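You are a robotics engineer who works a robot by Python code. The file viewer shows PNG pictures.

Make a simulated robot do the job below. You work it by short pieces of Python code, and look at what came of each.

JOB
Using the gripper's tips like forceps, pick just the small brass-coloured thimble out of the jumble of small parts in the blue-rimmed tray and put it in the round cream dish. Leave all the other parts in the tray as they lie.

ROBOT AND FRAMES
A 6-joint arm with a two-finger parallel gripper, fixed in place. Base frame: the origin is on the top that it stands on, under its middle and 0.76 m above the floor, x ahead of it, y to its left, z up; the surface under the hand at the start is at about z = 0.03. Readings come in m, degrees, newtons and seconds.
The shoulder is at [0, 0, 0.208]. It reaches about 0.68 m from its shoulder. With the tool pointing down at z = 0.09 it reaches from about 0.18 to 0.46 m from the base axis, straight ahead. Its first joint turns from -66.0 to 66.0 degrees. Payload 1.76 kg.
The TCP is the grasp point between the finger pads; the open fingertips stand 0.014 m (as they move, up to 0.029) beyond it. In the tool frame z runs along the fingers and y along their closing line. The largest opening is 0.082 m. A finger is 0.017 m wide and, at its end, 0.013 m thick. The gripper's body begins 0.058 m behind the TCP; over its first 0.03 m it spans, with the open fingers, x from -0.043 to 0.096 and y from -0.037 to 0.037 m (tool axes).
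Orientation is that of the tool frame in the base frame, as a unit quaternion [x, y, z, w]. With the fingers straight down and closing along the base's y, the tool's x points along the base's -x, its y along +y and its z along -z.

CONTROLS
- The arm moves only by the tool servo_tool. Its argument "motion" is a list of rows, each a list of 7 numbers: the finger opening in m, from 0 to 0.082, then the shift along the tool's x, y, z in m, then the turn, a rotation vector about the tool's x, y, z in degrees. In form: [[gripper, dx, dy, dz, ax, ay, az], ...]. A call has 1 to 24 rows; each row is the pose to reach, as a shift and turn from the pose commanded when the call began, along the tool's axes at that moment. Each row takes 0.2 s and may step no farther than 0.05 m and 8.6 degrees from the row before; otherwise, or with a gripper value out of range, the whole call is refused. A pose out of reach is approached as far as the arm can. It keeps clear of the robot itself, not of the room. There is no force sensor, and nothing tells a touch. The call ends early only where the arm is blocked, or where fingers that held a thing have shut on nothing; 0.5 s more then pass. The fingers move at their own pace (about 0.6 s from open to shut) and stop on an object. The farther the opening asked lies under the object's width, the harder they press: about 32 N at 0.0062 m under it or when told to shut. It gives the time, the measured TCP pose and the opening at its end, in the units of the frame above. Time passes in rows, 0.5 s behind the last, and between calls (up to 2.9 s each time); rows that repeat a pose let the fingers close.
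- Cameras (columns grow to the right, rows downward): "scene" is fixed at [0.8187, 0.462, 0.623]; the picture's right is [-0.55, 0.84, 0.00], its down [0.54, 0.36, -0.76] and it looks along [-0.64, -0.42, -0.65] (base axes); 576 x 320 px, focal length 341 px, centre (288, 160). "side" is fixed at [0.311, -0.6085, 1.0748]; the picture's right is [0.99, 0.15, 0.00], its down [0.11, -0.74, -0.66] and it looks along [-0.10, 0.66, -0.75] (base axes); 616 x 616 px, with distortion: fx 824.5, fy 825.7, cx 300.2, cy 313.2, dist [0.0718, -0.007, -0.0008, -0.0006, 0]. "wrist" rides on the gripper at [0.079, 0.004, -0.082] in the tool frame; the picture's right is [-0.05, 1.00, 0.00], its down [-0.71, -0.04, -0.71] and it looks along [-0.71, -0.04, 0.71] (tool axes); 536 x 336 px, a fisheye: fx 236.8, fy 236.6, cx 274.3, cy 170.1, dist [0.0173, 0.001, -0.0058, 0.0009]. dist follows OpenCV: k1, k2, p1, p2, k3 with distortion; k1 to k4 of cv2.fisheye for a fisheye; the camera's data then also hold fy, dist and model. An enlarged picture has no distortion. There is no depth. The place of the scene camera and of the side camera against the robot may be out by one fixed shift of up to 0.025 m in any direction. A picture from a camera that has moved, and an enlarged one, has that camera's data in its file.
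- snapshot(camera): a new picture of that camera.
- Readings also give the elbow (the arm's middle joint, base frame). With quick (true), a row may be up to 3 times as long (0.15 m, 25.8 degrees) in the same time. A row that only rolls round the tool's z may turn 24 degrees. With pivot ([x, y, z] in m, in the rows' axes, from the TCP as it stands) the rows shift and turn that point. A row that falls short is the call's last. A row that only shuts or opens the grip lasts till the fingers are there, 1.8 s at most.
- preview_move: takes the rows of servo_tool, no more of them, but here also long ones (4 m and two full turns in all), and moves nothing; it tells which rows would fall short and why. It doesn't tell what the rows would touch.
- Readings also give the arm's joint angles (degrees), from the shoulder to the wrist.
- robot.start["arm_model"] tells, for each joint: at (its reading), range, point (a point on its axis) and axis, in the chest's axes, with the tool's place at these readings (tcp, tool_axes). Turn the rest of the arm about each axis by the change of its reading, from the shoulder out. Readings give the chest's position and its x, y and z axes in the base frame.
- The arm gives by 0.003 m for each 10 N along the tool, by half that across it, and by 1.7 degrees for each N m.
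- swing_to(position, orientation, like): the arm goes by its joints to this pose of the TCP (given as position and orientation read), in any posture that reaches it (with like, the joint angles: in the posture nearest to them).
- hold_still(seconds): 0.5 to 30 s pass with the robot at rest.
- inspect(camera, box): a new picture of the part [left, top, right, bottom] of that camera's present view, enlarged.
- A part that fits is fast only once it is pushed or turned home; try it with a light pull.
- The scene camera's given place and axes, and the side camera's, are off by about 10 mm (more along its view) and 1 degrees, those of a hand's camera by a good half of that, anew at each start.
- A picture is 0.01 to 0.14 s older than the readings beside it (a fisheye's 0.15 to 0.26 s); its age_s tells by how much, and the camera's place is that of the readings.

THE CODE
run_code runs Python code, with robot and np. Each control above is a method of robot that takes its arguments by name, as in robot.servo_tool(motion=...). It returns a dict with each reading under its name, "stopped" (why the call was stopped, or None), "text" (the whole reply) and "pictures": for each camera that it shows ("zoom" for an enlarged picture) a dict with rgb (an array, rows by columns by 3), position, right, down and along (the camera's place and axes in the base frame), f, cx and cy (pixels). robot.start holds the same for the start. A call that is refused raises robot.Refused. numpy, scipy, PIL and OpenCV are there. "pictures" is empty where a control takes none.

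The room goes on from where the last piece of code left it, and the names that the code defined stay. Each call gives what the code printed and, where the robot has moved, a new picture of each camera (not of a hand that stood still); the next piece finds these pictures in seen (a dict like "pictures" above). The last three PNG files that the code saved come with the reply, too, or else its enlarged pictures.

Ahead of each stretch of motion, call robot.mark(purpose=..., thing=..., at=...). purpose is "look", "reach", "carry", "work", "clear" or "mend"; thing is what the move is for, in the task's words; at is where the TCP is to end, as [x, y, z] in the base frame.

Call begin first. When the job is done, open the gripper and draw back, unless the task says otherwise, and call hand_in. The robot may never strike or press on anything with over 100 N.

Request:
begin()

```text
The code runs in /workdir/runs/start0.
t: 0.0
position: [0.2733, -0.0449, 0.3175]
orientation: [0.0, 1.0, 0.0, 0.0]
grip_width: 0.0816
joint angles: [9.4, 3.3, 0.0, 75.0, -0.6, 101.6, -8.8]
elbow: [0.0391, -0.0071, 0.4393]
chest position: [-0.0002, -0.0, 0.2072]
chest axes: [[1.0, 0.0, 0.0], [0.0, 1.0, 0.0], [0.0, 0.0, 1.0]]
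at 0 s; pictures: scene, wrist, side
```

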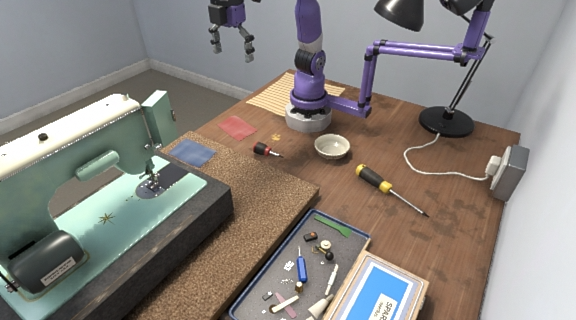

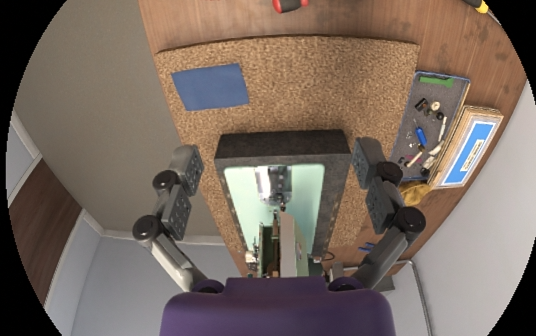

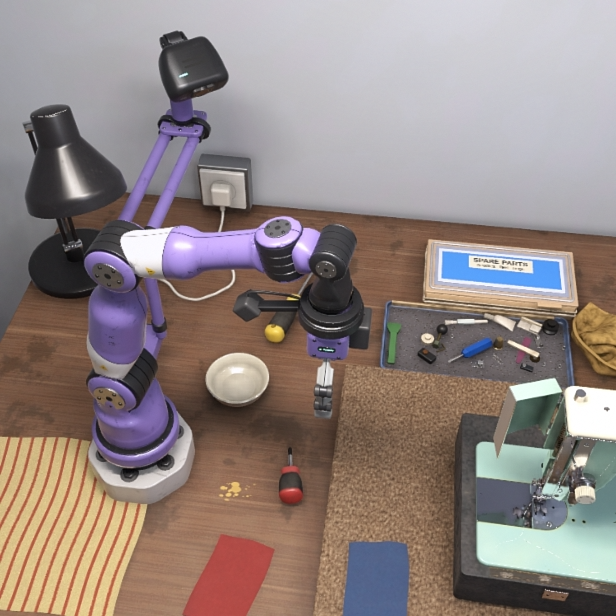

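```python
from PIL import Image
print({k:v for k,v in robot.start.items() if k not in ('pictures',)})
for k,p in robot.start['pictures'].items():
    print(k,{a:b for a,b in p.items() if a!='rgb'})
z1=robot.inspect(camera='side',box=[375,280,585,400])['pictures']['zoom']
z2=robot.inspect(camera='scene',box=[225,200,385,320])['pictures']['zoom']
z3=robot.inspect(camera='wrist',box=[375,60,495,200])['pictures']['zoom']
for i,z in enumerate((z1,z2,z3)):
    print(z['rgb'].shape,{a:b for a,b in z.items() if a!='rgb'})
    Image.fromarray(z['rgb']).save(f'z{i}.png')
```

```text
{'stopped': None, 'text': 't: 0.0\nposition: [0.2733, -0.0449, 0.3175]\norientation: [0.0, 1.0, 0.0, 0.0]\ngrip_width: 0.0816\njoint angles: [9.4, 3.3, 0.0, 75.0, -0.6, 101.6, -8.8]\nelbow: [0.0391, -0.0071, 0.4393]\nchest position: [-0.0002, -0.0, 0.2072]\nchest axes: [[1.0, 0.0, 0.0], [0.0, 1.0, 0.0], [0.0, 0.0, 1.0]]', 't': 0.0, 'position': [0.2733, -0.0449, 0.3175], 'orientation': [0.0, 1.0, 0.0, 0.0], 'grip_width': 0.0816, 'joint angles': [9.4, 3.3, 0.0, 75.0, -0.6, 101.6, -8.8], 'elbow': [0.0391, -0.0071, 0.4393], 'chest position': [-0.0002, -0.0, 0.2072], 'chest axes': [[1.0, 0.0, 0.0], [0.0, 1.0, 0.0], [0.0, 0.0, 1.0]], 'arm_model': {'at': [9.41, 3.33, 0.0, 74.95, -0.55, 101.65, -8.85], 'range': [[-64.0, 64.0], [-84.0, 118.0], [0.0, 0.0], [2.0, 147.0], [-84.0, 84.0], [-115.0, 115.0], [-172.0, 172.0]], 'point': [[0.0, 0.0, -0.108], [0.0, 0.0, 0.0], [0.004, -0.0007, 0.069], [0.0376, -0.0062, 0.2286], [0.2239, -0.0371, 0.293], [0.2738, -0.0449, 0.3035], [0.2739, -0.045, 0.2425]], 'axis': [[0.0, 0.0, -1.0], [0.1635, 0.9865, 0.0], [0.0, 0.0, 0.0], [0.1635, 0.9865, 0.0], [0.2004, -0.0332, -0.9792], [0.1542, 0.988, -0.0019], [0.0009, -0.0021, -1.0]], 'slides': [False, False, False, False, False, False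, False], 'tcp': [0.274, -0.0453, 0.1091], 'tool_axes': [[-1.0, 0.0004, -0.0009], [0.0004, 1.0, -0.0021], [0.0009, -0.0021, -1.0]]}}
scene {'position': array([0.8187, 0.462 , 0.623 ]), 'right': array([-0.5496,  0.8354,  0.    ]), 'down': array([ 0.5408,  0.3558, -0.7622]), 'along': array([-0.6368, -0.4189, -0.6473]), 'f': 340.8, 'cx': 288.0, 'cy': 160.0, 'age_s': 0.024}
wrist {'position': array([ 0.1956, -0.0408,  0.399 ]), 'right': array([ 0.0533,  0.9986, -0.0017]), 'down': array([ 0.7057, -0.0365,  0.7075]), 'along': array([ 0.7064, -0.0389, -0.7067]), 'f': 236.8, 'cx': 274.3, 'cy': 170.1, 'fy': 236.6, 'dist': array([ 0.0173,  0.001 , -0.0058,  0.0009]), 'model': 'fisheye', 'age_s': 0.205}
side {'position': array([ 0.311 , -0.6085,  1.0748]), 'right': array([0.9892, 0.1466, 0.    ]), 'down': array([ 0.1097, -0.74  , -0.6636]), 'along': array([-0.0973,  0.6564, -0.7481]), 'f': 824.5, 'cx': 300.2, 'cy': 313.2, 'fy': 825.7, 'dist': array([ 0.0718, -0.007 , -0.0008, -0.0006,  0.    ]), 'model': 'radial', 'age_s': 0.045}
(616, 616, 3) {'position': array([ 0.311 , -0.6085,  1.0748]), 'right': array([0.9892, 0.1466, 0.    ]), 'down': array([ 0.1097, -0.74  , -0.6636]), 'along': array([-0.0973,  0.6564, -0.7481]), 'f': 2442.7, 'cx': -221.6, 'cy': 228.7, 'age_s': 0.045}
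(320, 576, 3) {'position': array([0.8187, 0.462 , 0.623 ]), 'right': array([-0.5496,  0.8354,  0.    ]), 'down': array([ 0.5408,  0.3558, -0.7622]), 'along': array([-0.6368, -0.4189, -0.6473]), 'f': 908.9, 'cx': 242.7, 'cy': -106.7, 'age_s': 0.024}
(536, 536, 3) {'position': array([ 0.1956, -0.0408,  0.399 ]), 'right': array([ 0.0533,  0.9986, -0.0017]), 'down': array([ 0.7057, -0.0365,  0.7075]), 'along': array([ 0.7064, -0.0389, -0.7067]), 'f': 521.2, 'cx': -236.7, 'cy': 413.9, 'age_s': 0.205}
at 0 s; pictures: z0.png, z1.png, z2.png
```

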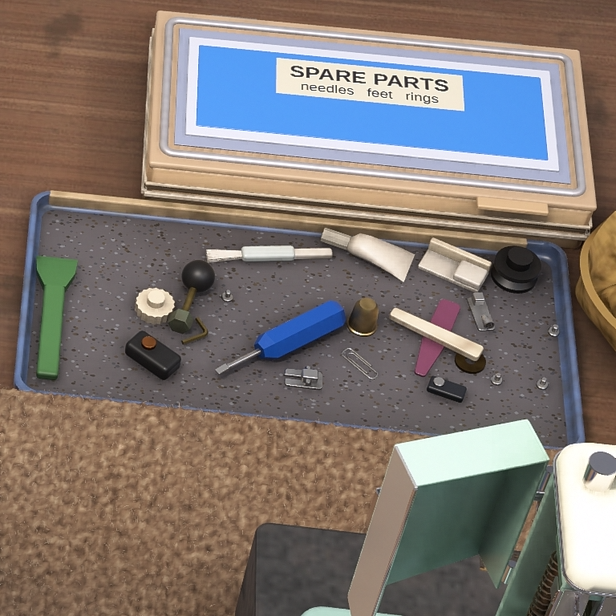

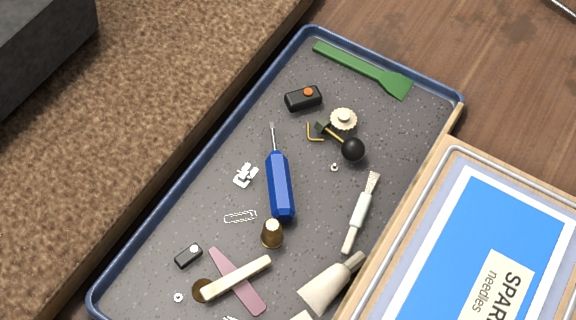

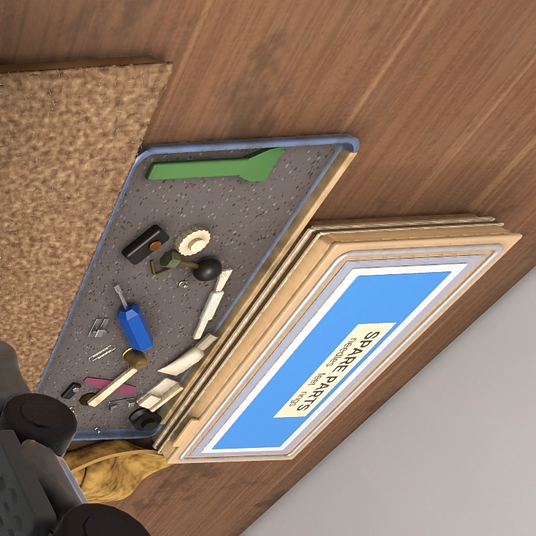

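```python
Z={}
Z['side']=robot.inspect(camera='side',box=[450,296,550,396])['pictures']['zoom']
Z['scene']=robot.inspect(camera='scene',box=[252,260,348,314])['pictures']['zoom']
Z['wrist']=robot.inspect(camera='wrist',box=[392,118,452,178])['pictures']['zoom']
for k,z in Z.items():
    print(z['rgb'].shape,{a:b for a,b in z.items() if a!='rgb'})
    im=Image.fromarray(z['rgb']); im=im.resize((im.width*2,im.height*2),Image.LANCZOS); im.save(f'z_{k}.png')
```

```text
(616, 616, 3) {'position': array([ 0.311 , -0.6085,  1.0748]), 'right': array([0.9892, 0.1466, 0.    ]), 'down': array([ 0.1097, -0.74  , -0.6636]), 'along': array([-0.0973,  0.6564, -0.7481]), 'f': 5096.5, 'cx': -921.3, 'cy': 105.8, 'age_s': 0.045}
(320, 576, 3) {'position': array([0.8187, 0.462 , 0.623 ]), 'right': array([-0.5496,  0.8354,  0.    ]), 'down': array([ 0.5408,  0.3558, -0.7622]), 'along': array([-0.6368, -0.4189, -0.6473]), 'f': 2019.7, 'cx': 216.9, 'cy': -592.6, 'age_s': 0.024}
(536, 536, 3) {'position': array([ 0.1956, -0.0408,  0.399 ]), 'right': array([ 0.0533,  0.9986, -0.0017]), 'down': array([ 0.7057, -0.0365,  0.7075]), 'along': array([ 0.7064, -0.0389, -0.7067]), 'f': 1343.0, 'cx': -725.3, 'cy': 425.3, 'age_s': 0.205}
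at 0 s; pictures: z_side.png, z_scene.png, z_wrist.png
```

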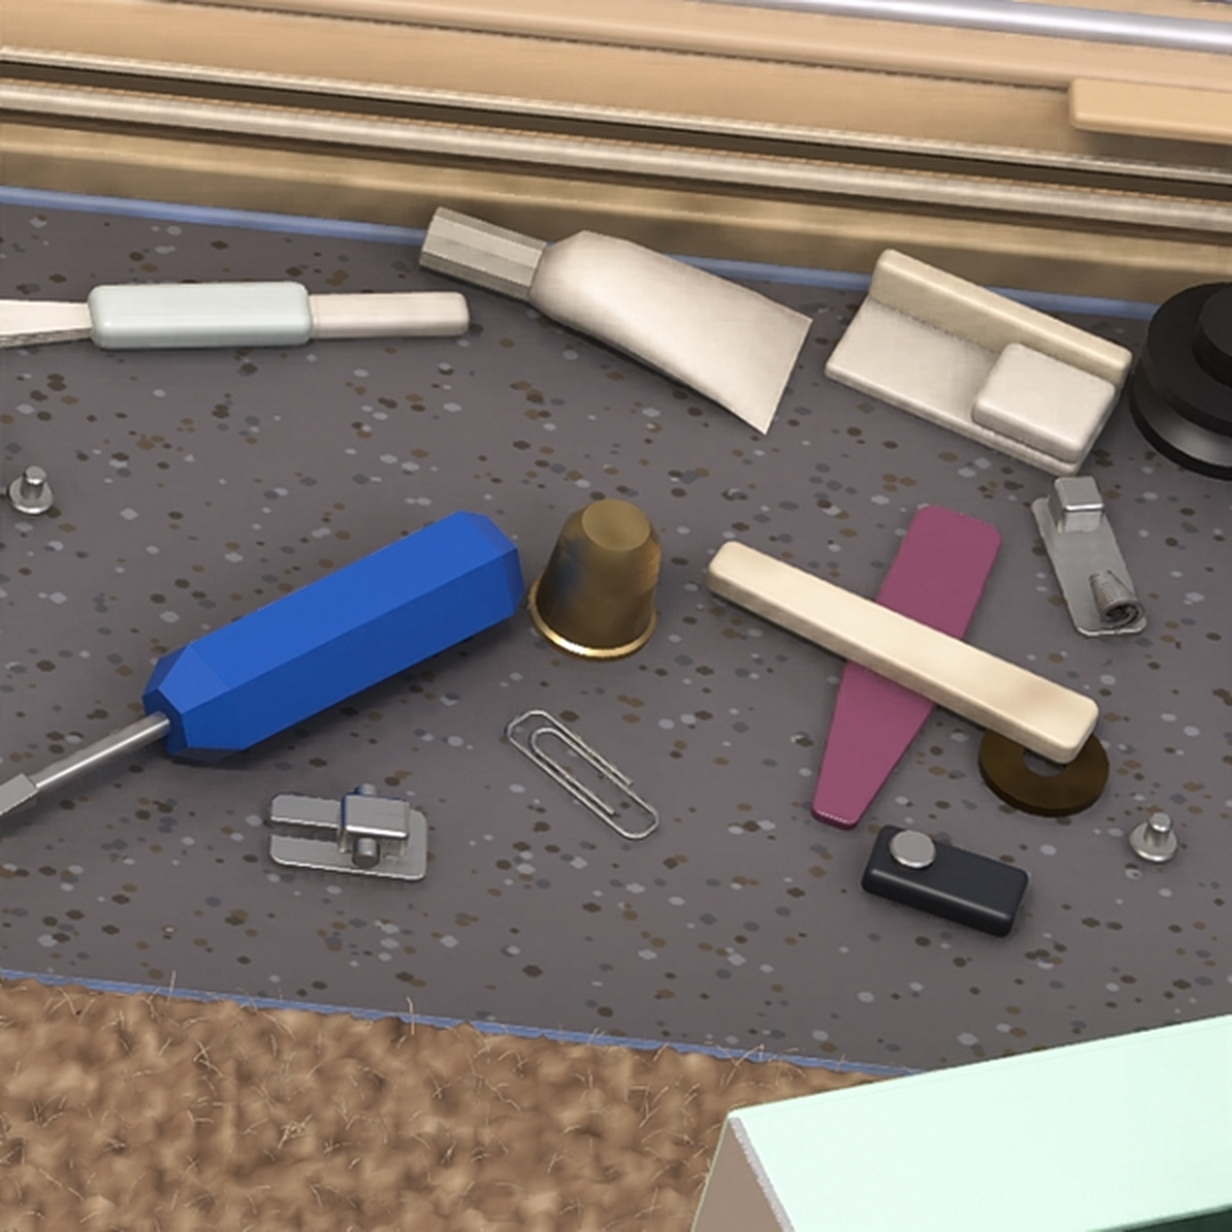

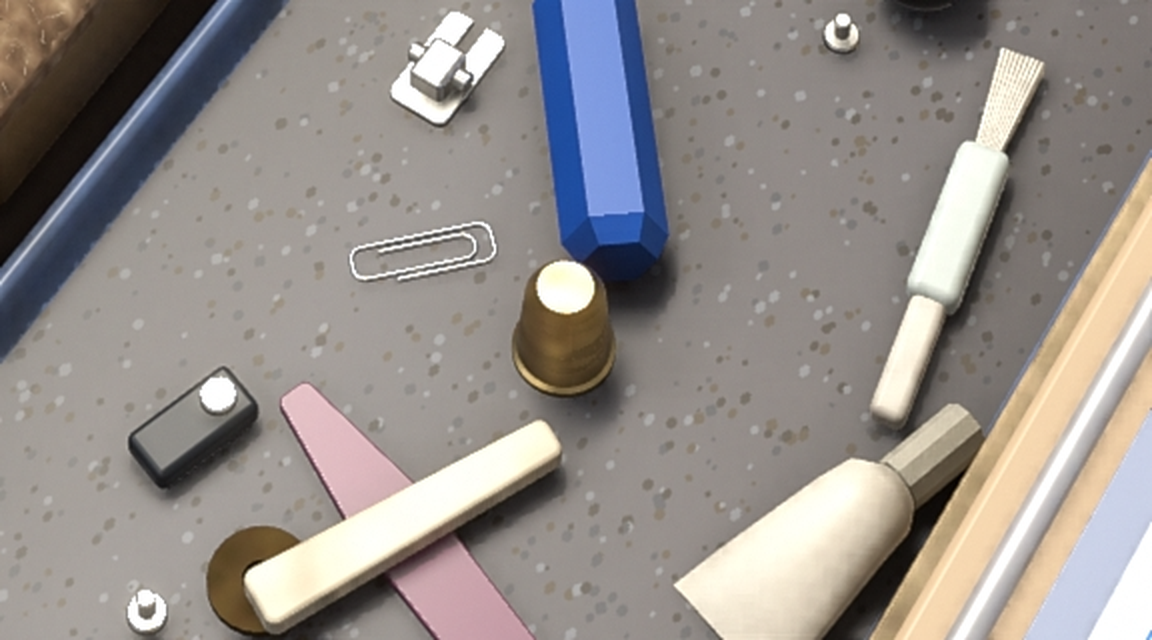

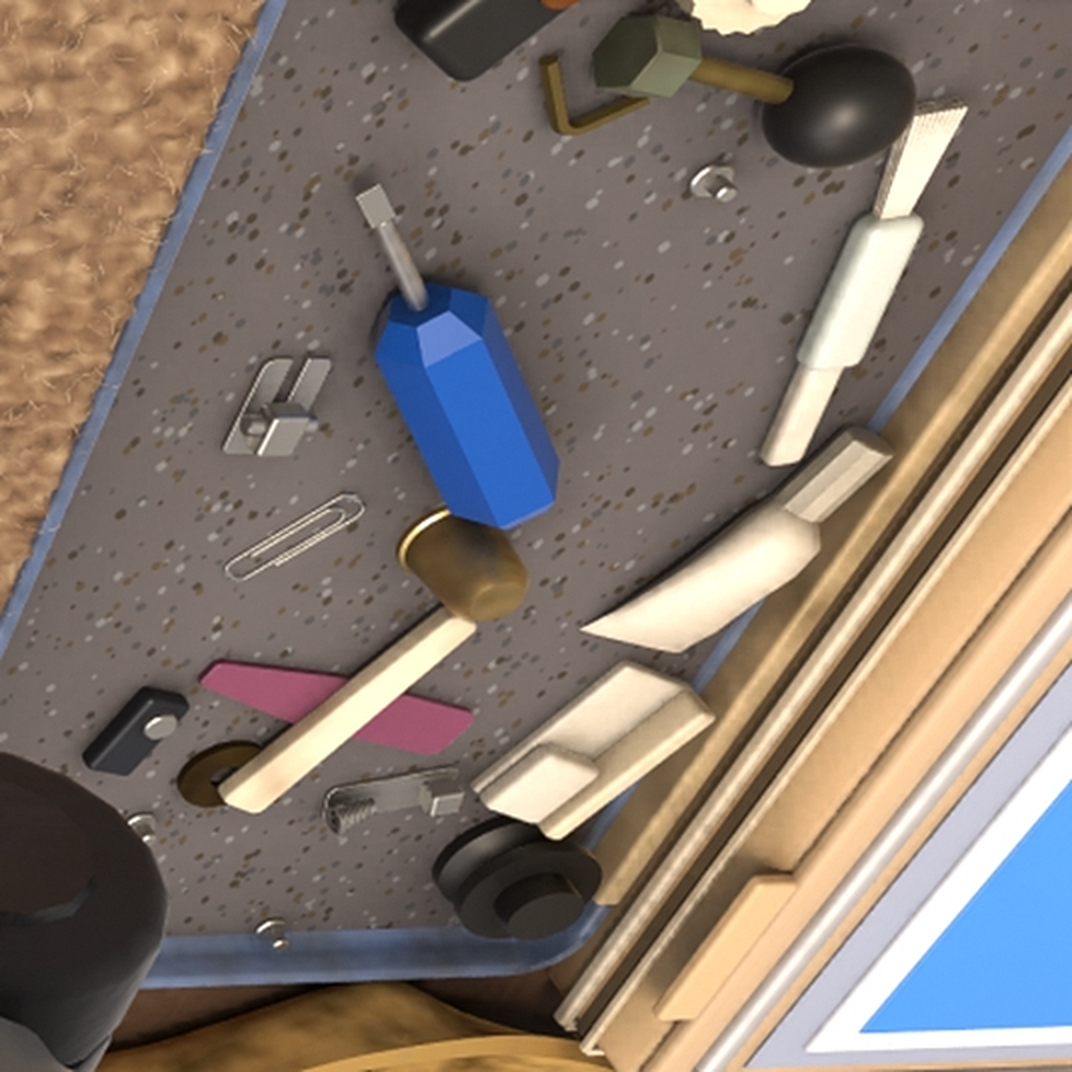

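```python
def ray(z,u,v):
    d=z['along']+z['right']*(u-z['cx'])/z['f']+z['down']*(v-z['cy'])/z.get('fy',z['f'])
    return np.array(z['position']),d/np.linalg.norm(d)
def tri(rays):
    A=np.zeros((3,3));b=np.zeros(3)
    for o,d in rays:
        M=np.eye(3)-np.outer(d,d);A+=M;b+=M@o
    p=np.linalg.solve(A,b)
    return p,[np.linalg.norm(np.cross(p-o,d)) for o,d in rays]
pts={'thimtop':((615,524),(566,287),(497,592)),
 'screw1':((35,473),(843,20),(728,191)),
 'btn':((912,848),(218,394),(161,726)),
 'clip':((582,774),(423,251),(294,536)),
 'tube':((766,433),(675,586),(581,629))}
np.set_printoptions(precision=4,suppress=True)
for n,p in pts.items():
    R=[ray(Z[k],q[0]/2,q[1]/2) for k,q in zip(('side','scene','wrist'),p)]
    print(n,*tri(R)[0].round(4),np.round(tri(R)[1],4),'| side+scene',tri(R[:2])[0],'side+wrist',tri([R[0],R[2]])[0],'scene+wrist',tri(R[1:])[0])
G={}
G['side']=robot.inspect(camera='side',box=[270,320,380,430])['pictures']['zoom']
G['scene']=robot.inspect(camera='scene',box=[170,0,296,70])['pictures']['zoom']
G['wrist']=robot.inspect(camera='wrist',box=[120,100,440,320])['pictures']['zoom']
for k,z in G.items():
    print(z['rgb'].shape,{a:b for a,b in z.items() if a!='rgb'})
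    im=Image.fromarray(z['rgb']); im=im.resize((im.width*2,im.height*2),Image.LANCZOS); im.save(f'g_{k}.png')
```

```text
thimtop 0.5169 0.2942 0.0276 [0.0118 0.0067 0.0059] | side+scene [0.5152 0.2971 0.0271] side+wrist [0.5032 0.2764 0.05  ] scene+wrist [0.5226 0.2922 0.024 ]
screw1 0.4423 0.3038 0.0147 [0.0119 0.0062 0.0064] | side+scene [0.4394 0.3065 0.0129] side+wrist [0.4288 0.2788 0.0454] scene+wrist [0.4482 0.3022 0.012 ]
btn 0.5572 0.2544 0.0165 [0.0117 0.007  0.0057] | side+scene [0.5557 0.2573 0.0158] side+wrist [0.5422 0.2385 0.0386] scene+wrist [0.5633 0.2524 0.0129]
clip 0.5158 0.2658 0.0103 [0.0118 0.0067 0.0059] | side+scene [0.5138 0.2687 0.009 ] side+wrist [0.501  0.2472 0.0355] scene+wrist [0.5218 0.264  0.007 ]
tube 0.5415 0.3296 0.01 [0.0121 0.0066 0.0062] | side+scene [0.5394 0.3326 0.0087] side+wrist [0.5266 0.3095 0.0339] scene+wrist [0.5476 0.3279 0.0068]
(616, 616, 3) {'position': array([ 0.311 , -0.6085,  1.0748]), 'right': array([0.9892, 0.1466, 0.    ]), 'down': array([ 0.1097, -0.74  , -0.6636]), 'along': array([-0.0973,  0.6564, -0.7481]), 'f': 4621.4, 'cx': 169.0, 'cy': -37.8, 'age_s': 0.045}
(320, 576, 3) {'position': array([0.8187, 0.462 , 0.623 ]), 'right': array([-0.5496,  0.8354,  0.    ]), 'down': array([ 0.5408,  0.3558, -0.7622]), 'along': array([-0.6368, -0.4189, -0.6473]), 'f': 1558.1, 'cx': 539.4, 'cy': 731.4, 'age_s': 0.024}
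(536, 536, 3) {'position': array([ 0.1956, -0.0408,  0.399 ]), 'right': array([ 0.0533,  0.9986, -0.0017]), 'down': array([ 0.7057, -0.0365,  0.7075]), 'along': array([ 0.7064, -0.0389, -0.7067]), 'f': 282.2, 'cx': 253.8, 'cy': 191.8, 'age_s': 0.205}
at 0 s; pictures: g_side.png, g_scene.png, g_wrist.png
```

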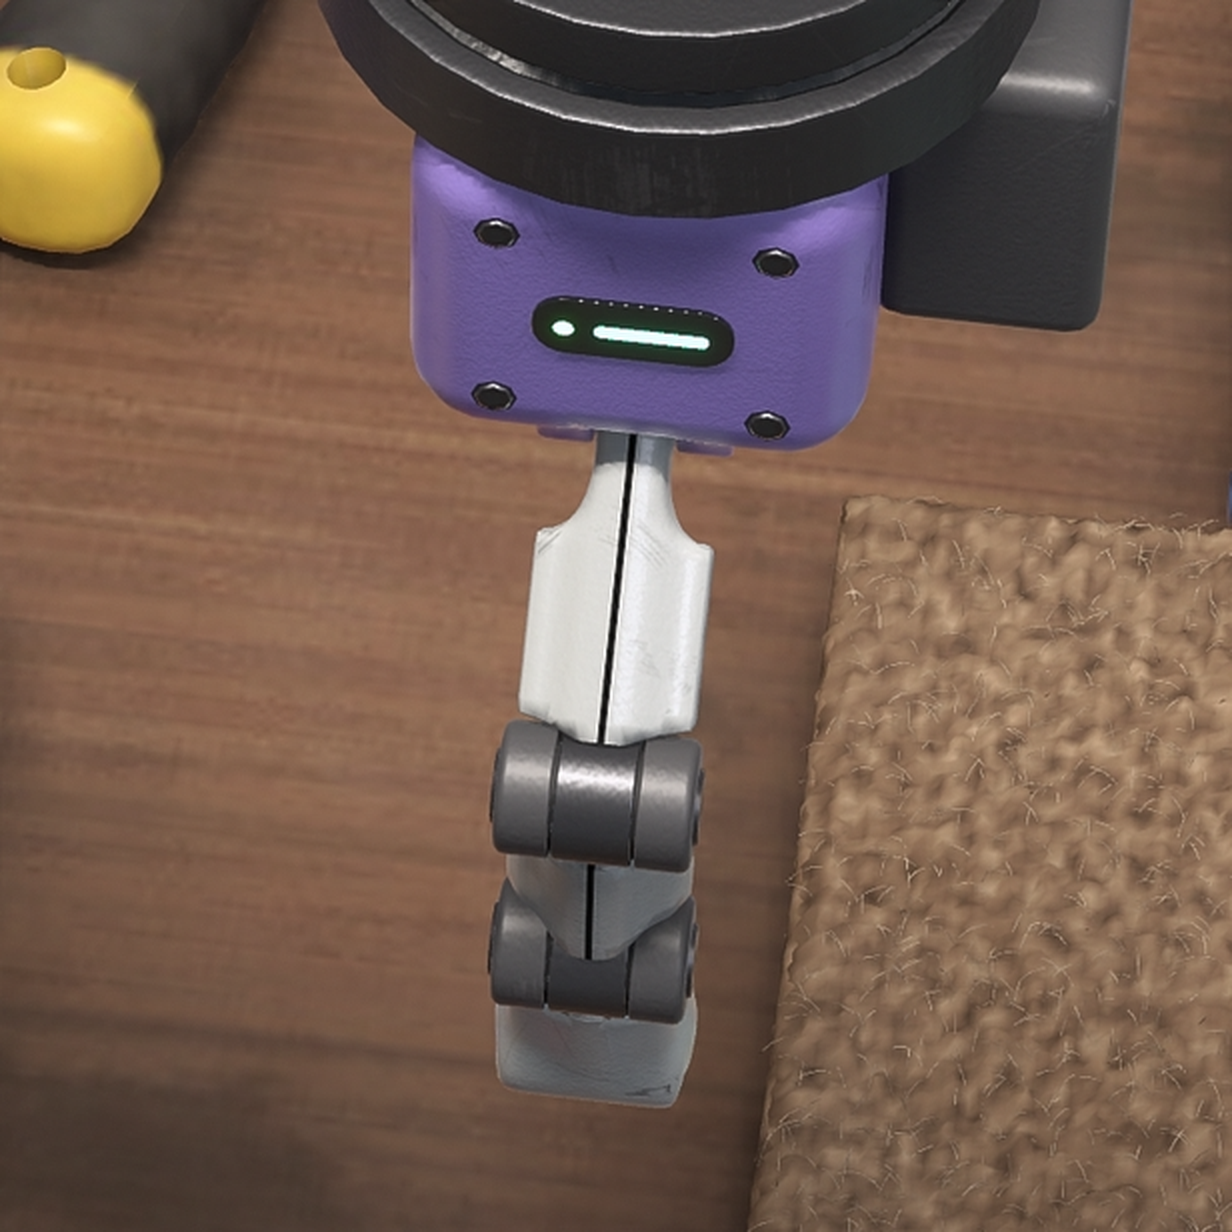

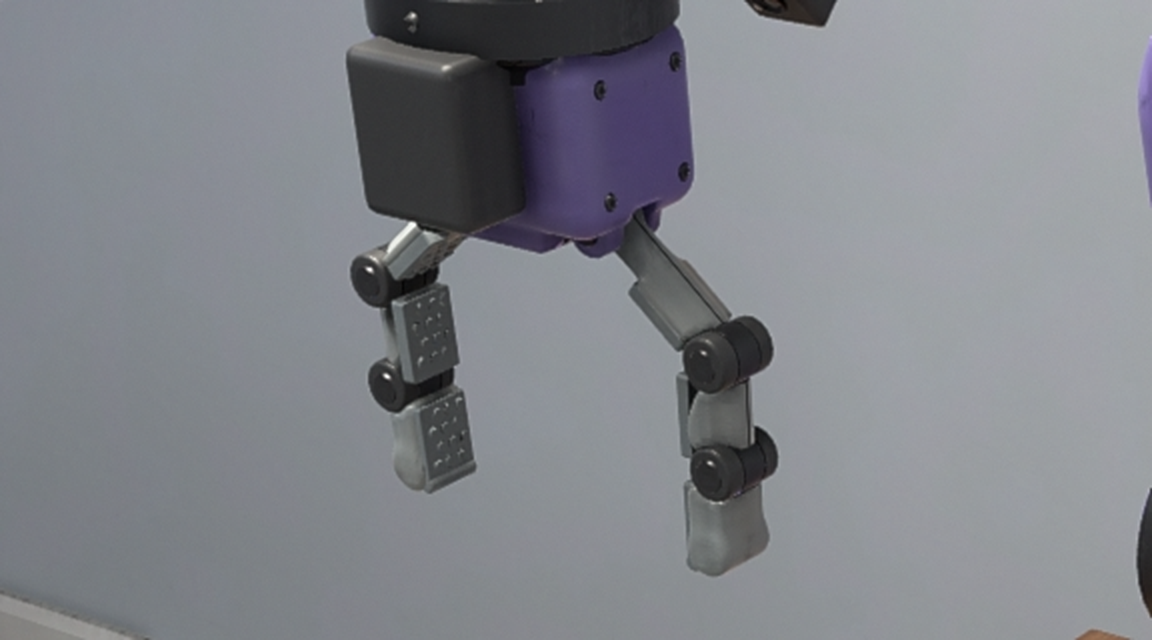

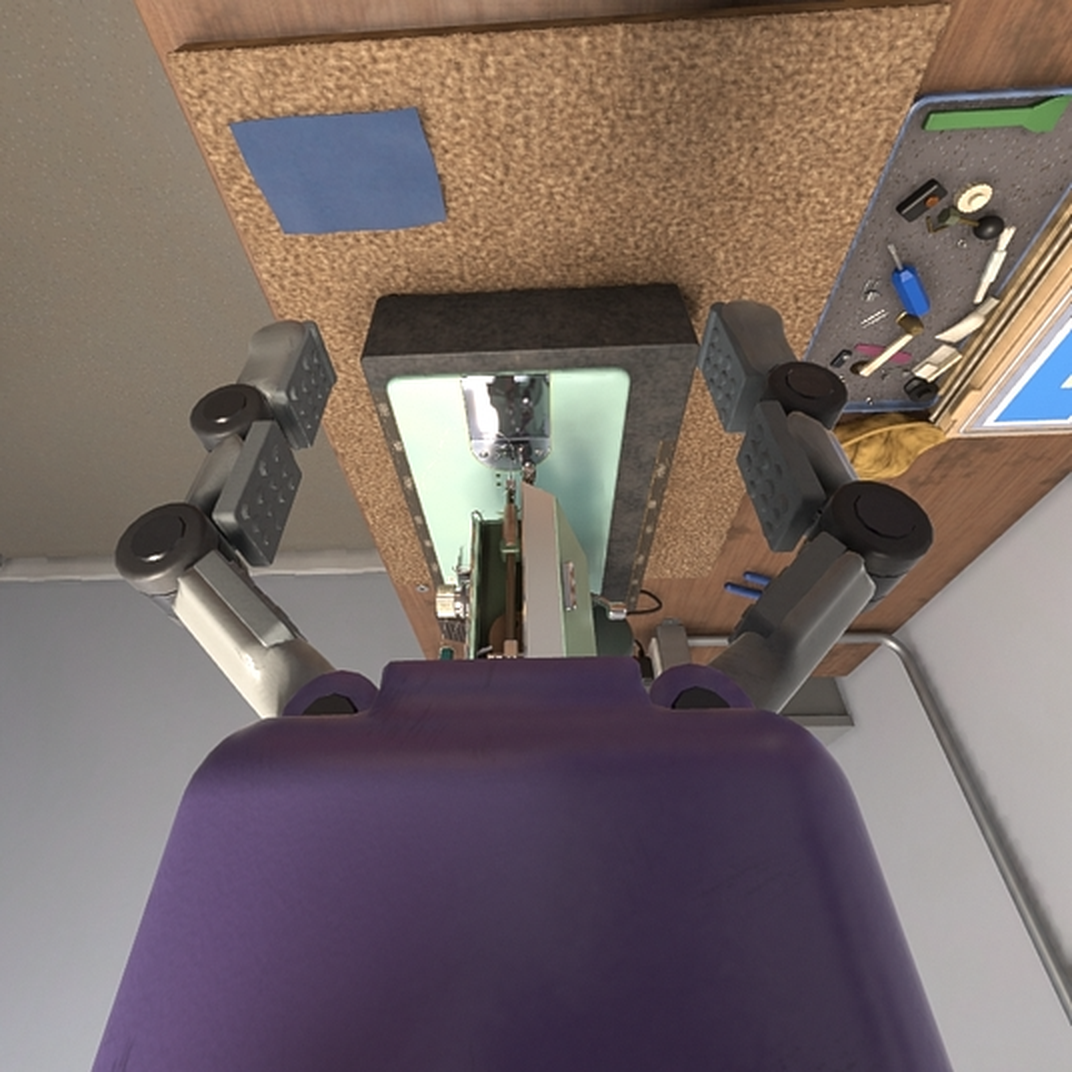

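```python
def zoom(cam,box):
    return robot.inspect(camera=cam,box=[int(b) for b in box])['pictures']['zoom']
def save(z,name,s=2):
    im=Image.fromarray(z['rgb'] if isinstance(z,dict) else z); im=im.resize((int(im.width*s),int(im.height*s)),Image.LANCZOS); im.save(name)
D={}
D['side']=zoom('side',[180,300,400,520])
D['scene']=zoom('scene',[235,110,415,210])
D['wrist']=zoom('wrist',[250,0,500,110])
for k,z in D.items():
    print(z['rgb'].shape,z['f'],z['cx'],z['cy']); save(z,f'd_{k}.png')
```

```text
(616, 616, 3) 2311.6 336.3 38.1
(320, 576, 3) 1090.7 169.6 160.0
(536, 536, 3) 236.3 29.1 506.5
at 0 s; pictures: d_side.png, d_scene.png, d_wrist.png
```

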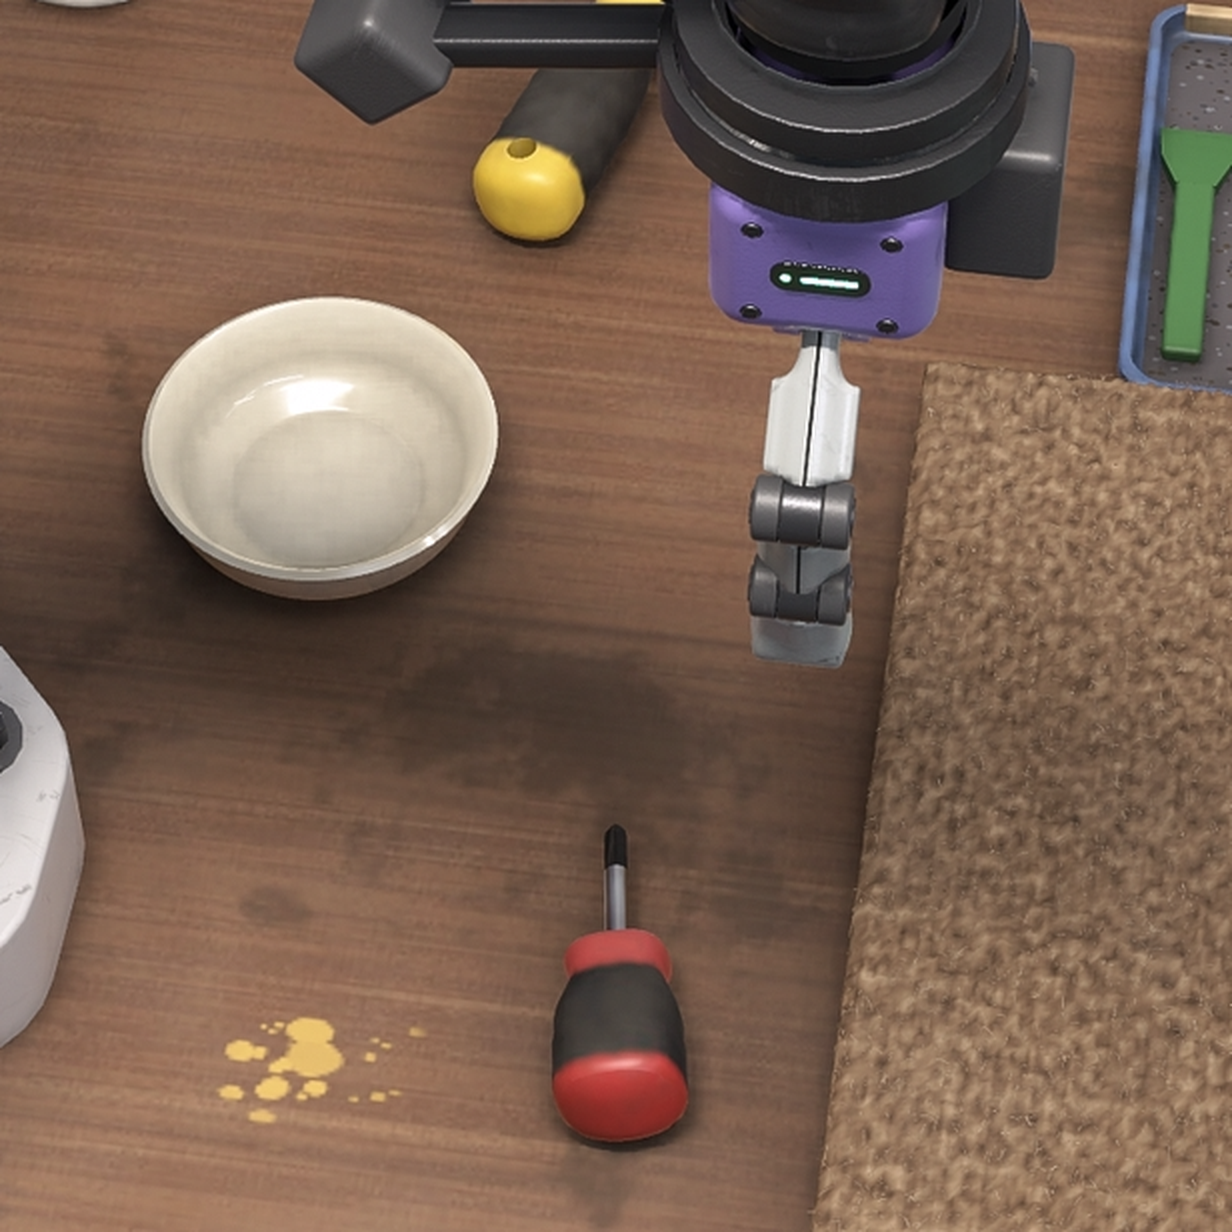

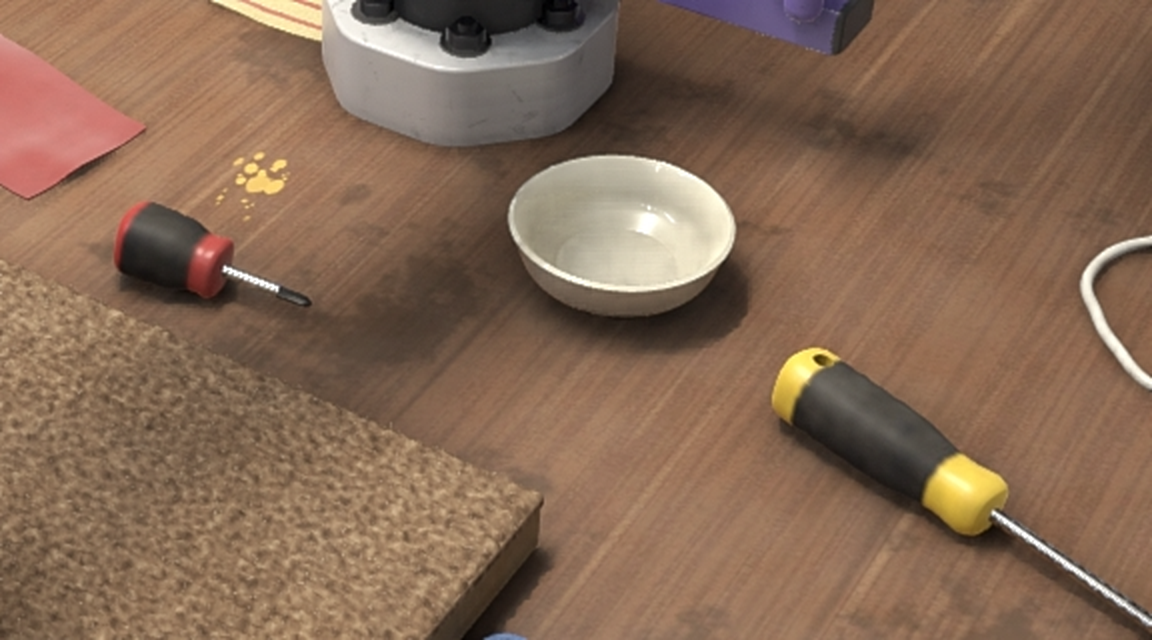

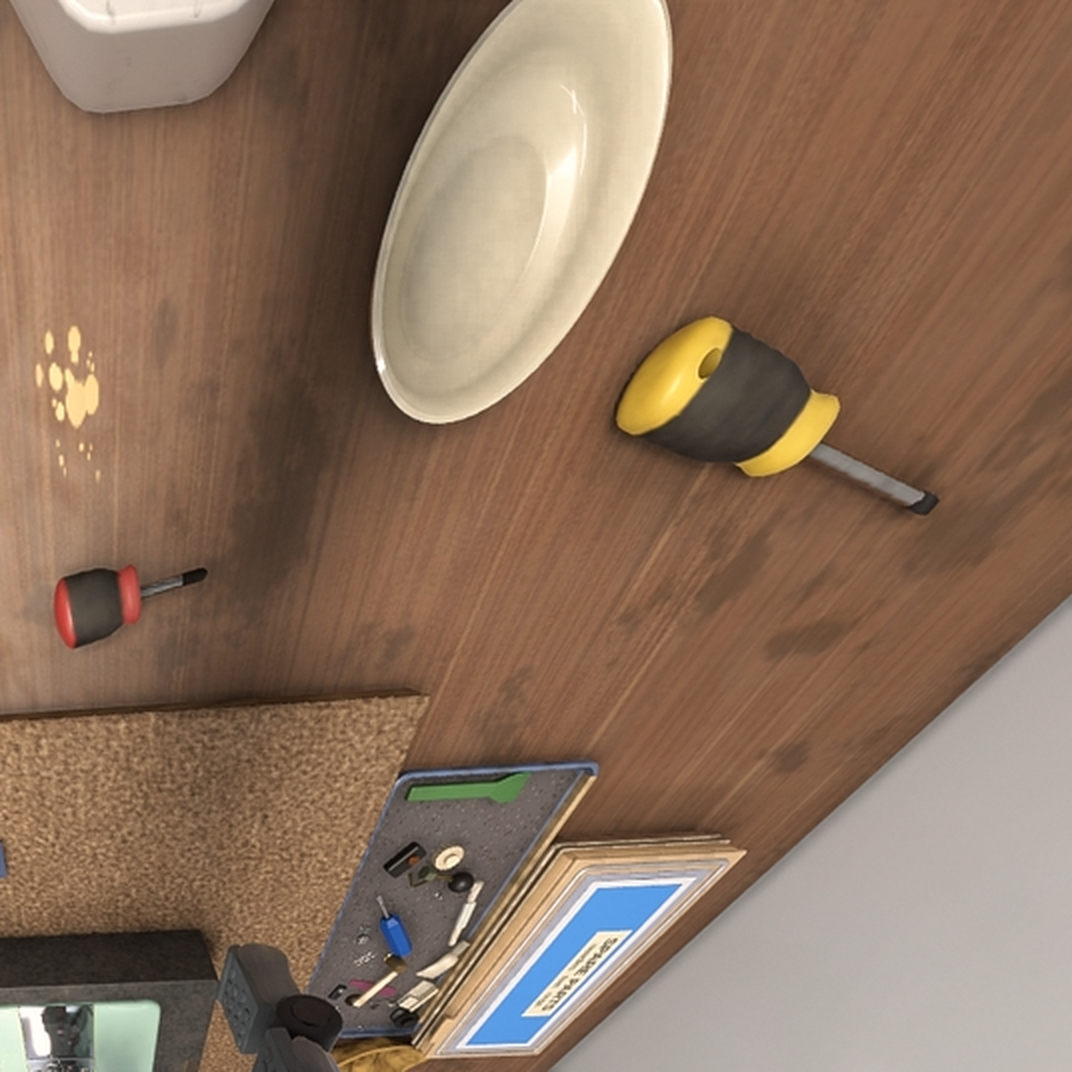

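```python
E={}
E['side']=zoom('side',[326,326,616,616])
E['scene']=zoom('scene',[50,80,266,200])
E['scene2']=zoom('scene',[0,80,400,320])
for k,z in E.items():
    print(z['rgb'].shape,z['f'],z['cx'],z['cy']); save(z,f'e_{k}.png')
```

```text
(616, 616, 3) 1768.7 -55.1 -27.4
(320, 576, 3) 908.9 634.7 213.3
(320, 576, 3) 454.4 384.0 106.7
at 0 s; pictures: e_side.png, e_scene.png, e_scene2.png
```

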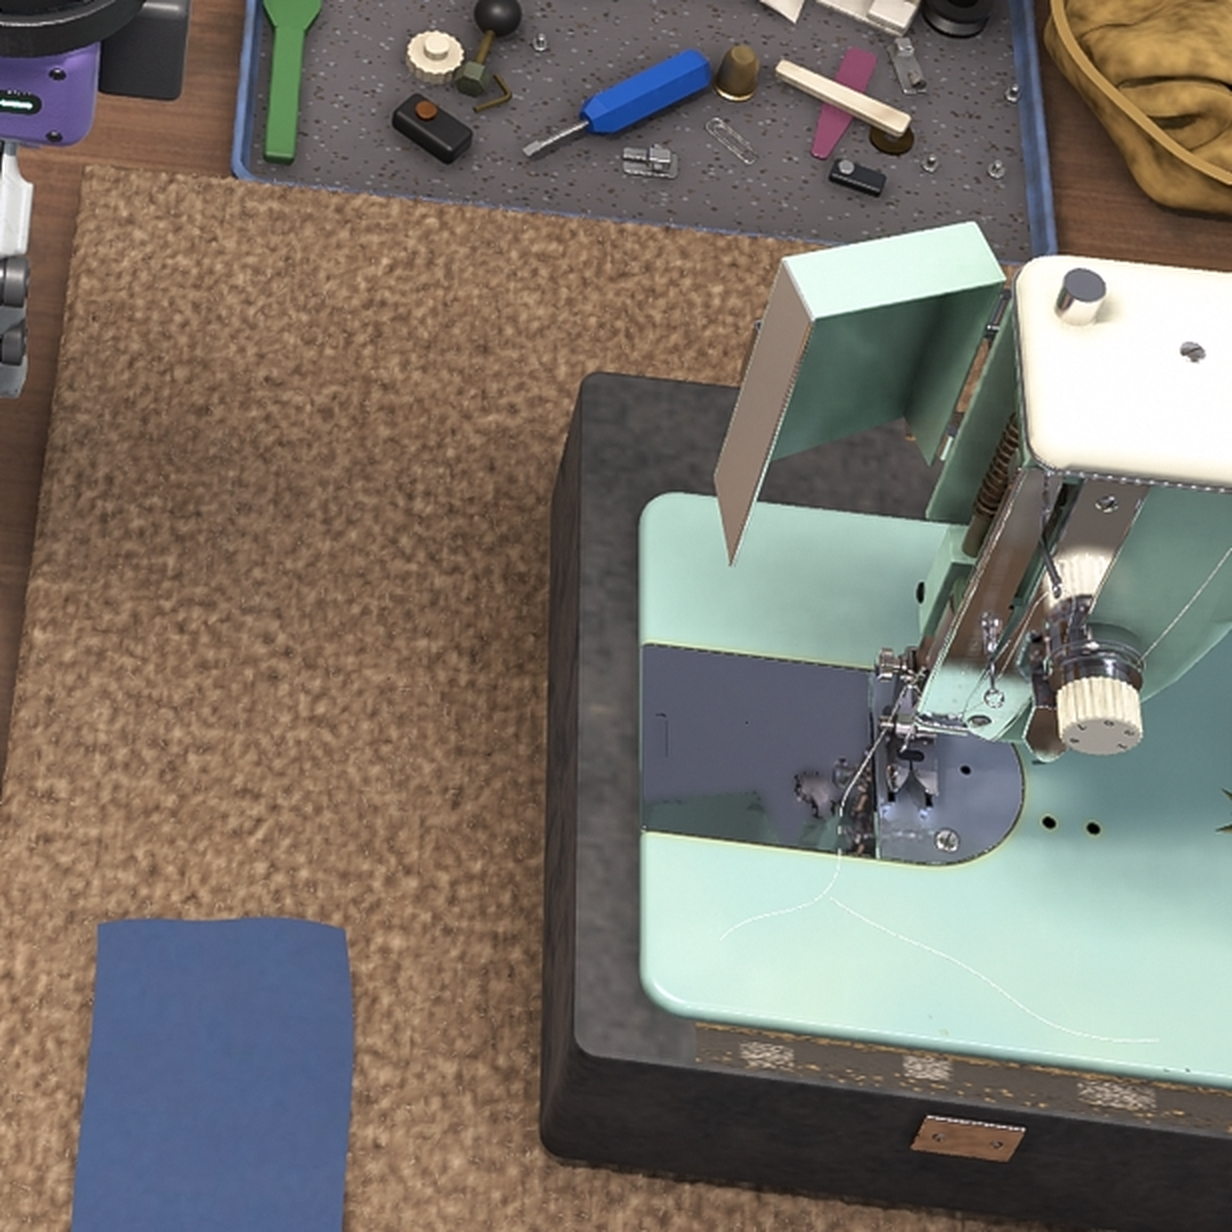

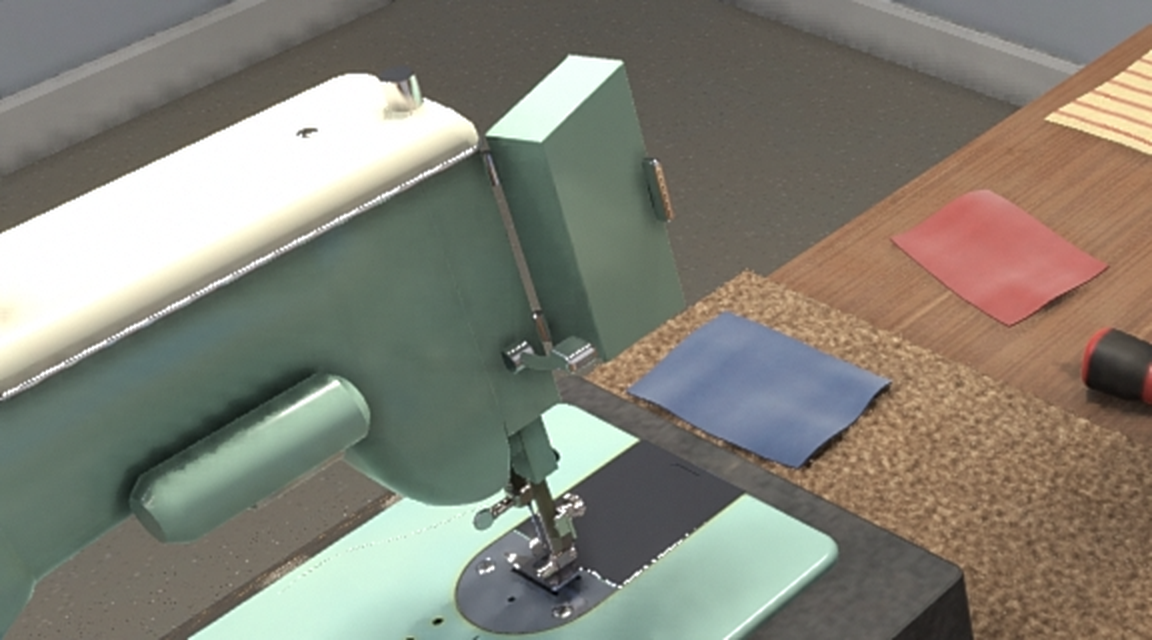

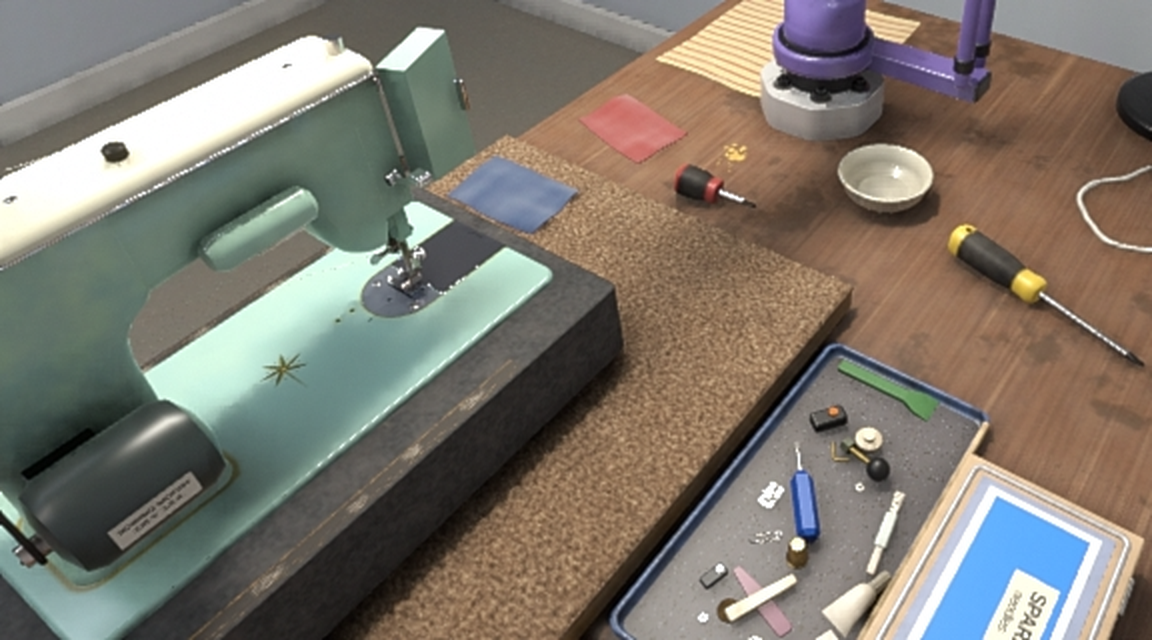

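```python
from scipy.spatial.transform import Rotation as Rot, Slerp
from scipy.optimize import least_squares
import cv2
S0=robot.start
pose0=(np.array(S0['position']),Rot.from_quat(S0['orientation']).as_matrix())
for dd in (Z,G,D,E):
    for k,z in dd.items():
        z['cam']=k.rstrip('2'); z['pose']=pose0
OBS=[]  # name, pic, u, v, sigma (1x px)
def add(n,z,u,v,s=1.0,sc=2): OBS.append((n,z,u/sc,v/sc,s))
for n,p in pts.items():
    for k,q in zip(('side','scene','wrist'),p): add(n,Z[k],*q,s=3 if (n=='thimtop' and k=='wrist') else 1.5)
for n,p in {'yhole':((522,147),(822,359),(710,363)),'matc':((926,365),(543,497),(429,697)),'rtip':((616,826),(311,302),(207,573)),
  't1':((240,1050),(281,163),(74,340)),'t2':((231,1092),(259,156),(48,342)),'t3':((262,1115),(238,161),(39,376)),'t4':((378,1097),(222,199),(61,460))}.items():
    for k,q in zip(('side','scene','wrist'),p): add(n,D[k],*q,s=1.5 if n in('matc','rtip') else 0.8)
for n,p in {'d1':((784,260),(622,62)),'d2':((812,319),(570,56)),'d3':((975,222),(543,142)),'d4':((1006,279),(488,133)),'ms':((1192,351),(307,132)),'h1':((965,770),(511,599)),'h2':((1049,822),(437,621)),'b1':((99,924),(890,382)),'b2':((345,930),(797,465))}.items():
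    for k,q in zip(('side','scene'),p): add(n,E[k],*q)
add('b1',G['wrist'],416,108);add('b2',G['wrist'],445,219)
# knuckles: (pic, sx, sy, idx, u, v)
KN=[(G['scene'],-1,-1,0,369,281),(G['scene'],-1,-1,1,385,387),(G['scene'],-1,1,0,707,363),(G['scene'],-1,1,1,711,473),
    (G['wrist'],1,-1,0,159,539),(G['wrist'],1,-1,1,222,405),(G['wrist'],1,1,0,886,512),(G['wrist'],1,1,1,808,383),
    (G['side'],1,-1,0,491,785),(G['side'],-1,-1,0,704,805),(G['side'],1,-1,1,489,950),(G['side'],-1,-1,1,697,970)]
TIP=[(G['scene'],(-0.0085,-0.0408,0.014),430,492,3),(G['scene'],(0.0085,-0.0408,0.014),476,471,3),
     (G['wrist'],(0.0085,-0.0408,0.014),311,322,2),(G['wrist'],(0.0085,0.0408,0.014),716,304,2)]
def camcorr(z,C):
    R=np.stack([z['right'],z['down'],z['along']],1); o=np.array(z['position'])
    c=C[z['cam']]
    if z['cam']=='wrist':
        Rt=z['pose'][1]
        return o+Rt@c[:3], Rot.from_rotvec(Rt@c[3:]).as_matrix()@R
    return o+c[:3], Rot.from_rotvec(c[3:]).as_matrix()@R
def proj(z,P,C):
    o,R=camcorr(z,C); q=(np.asarray(P)-o)@R
    return np.stack([z['cx']+z['f']*q[...,0]/q[...,2], z['cy']+z['f']*q[...,1]/q[...,2]],-1)
def cray(z,u,v,C):
    o,R=camcorr(z,C); d=R@np.array([(u-z['cx'])/z['f'],(v-z['cy'])/z['f'],1]); return o,d/np.linalg.norm(d)
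names=sorted({o[0] for o in OBS})
P0=np.array([tri([ray(o[1],o[2],o[3]) for o in OBS if o[0]==n])[0] for n in names])
def unpack(x):
    return {'side':x[0:6],'scene':x[6:12],'wrist':x[12:18]},x[18:23],x[23:].reshape(-1,3)
def res(x):
    C,k,P=unpack(x); r=[]
    for n,z,u,v,s in OBS: r+=list((proj(z,P[names.index(n)],C)-(u,v))/s)
    for z,sx,sy,i,u,v in KN:
        p=z['pose'][0]+z['pose'][1]@np.array([sx*k[0],sy*k[1+2*i],k[2+2*i]]); r+=list((proj(z,p,C)-(u/2,v/2))/(3 if z['cam']=='side' else 1.5))
    for z,q,u,v,s in TIP:
        p=z['pose'][0]+z['pose'][1]@np.array(q); r+=list((proj(z,p,C)-(u/2,v/2))/s)
    for n in ('t1','t2','t3','t4'): r.append(P[names.index(n)][2]/0.001)
    for c in ('side','scene'): r+=list(C[c][:3]/0.015)+list(C[c][3:]/np.radians(0.8))
    r+=list(C['wrist'][:3]/0.004)+list(C['wrist'][3:]/np.radians(0.5))
    return np.array(r)
sol=least_squares(res,np.r_[np.zeros(18),0.009,0.05,-0.03,0.05,-0.01,P0.ravel()],x_scale=0.01)
C,kn,P=unpack(sol.x)
print('cost',sol.cost,len(sol.fun),np.abs(sol.fun).max())
for c in C: print(c,C[c][:3],np.degrees(C[c][3:]))
print(kn)
sd=np.sqrt(np.diag(np.linalg.inv(sol.jac.T@sol.jac)))[23:].reshape(-1,3)
for n,p,s in zip(names,P,sd): print(n,p,s)
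```

```text
cost 13.484498949328296 166 1.1814353004718896
side [ 0.0082 -0.0075 -0.0074] [-0.0275 -0.0227 -0.6447]
scene [ 0.0072  0.0013 -0.0075] [-0.4089  0.3526 -0.206 ]
wrist [ 0.0031 -0.0002  0.0035] [-0.0807 -0.2647  0.4458]
[ 0.01    0.0513 -0.0363  0.0511 -0.0102]
b1 [ 0.3162 -0.1049  0.0315] [0.0016 0.0012 0.0014]
b2 [ 0.3922 -0.0972  0.0331] [0.0015 0.0014 0.0016]
btn [0.5663 0.251  0.0097] [0.0022 0.0025 0.0025]
clip [0.5247 0.2627 0.0037] [0.0022 0.0024 0.0024]
d1 [ 0.4783 -0.0307  0.3117] [0.001  0.0012 0.0014]
d2 [ 0.485  -0.0491  0.3117] [0.001  0.0012 0.0014]
d3 [ 0.529  -0.0109  0.3117] [0.0012 0.0014 0.0016]
d4 [ 0.5356 -0.0294  0.3123] [0.0012 0.0014 0.0016]
h1 [ 0.5684 -0.0594  0.1107] [0.0014 0.0018 0.0022]
h2 [ 0.5919 -0.0734  0.1109] [0.0015 0.0019 0.0023]
matc [0.2813 0.1992 0.0261] [0.0021 0.0018 0.0017]
ms [ 0.5775 -0.0562  0.3252] [0.0014 0.0015 0.0018]
rtip [0.2136 0.0466 0.008 ] [0.002  0.0015 0.0015]
screw1 [0.4512 0.3012 0.0086] [0.0023 0.0023 0.0021]
t1 [ 0.1259 -0.0293  0.0003] [0.0021 0.0013 0.0007]
t2 [ 0.1259 -0.0417  0.0002] [0.0021 0.0013 0.0007]
t3 [ 0.1354 -0.0473  0.0004] [0.0021 0.0012 0.0007]
t4 [ 0.1637 -0.0375 -0.0004] [0.002  0.0012 0.0007]
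thimtop [0.5264 0.2913 0.0217] [0.0023 0.0024 0.0024]
tube [0.551  0.3265 0.0036] [0.0024 0.0026 0.0026]
yhole [0.1552 0.2589 0.0327] [0.0023 0.0018 0.0014]
at 0 s; pictures: none, as the robot has not moved
```

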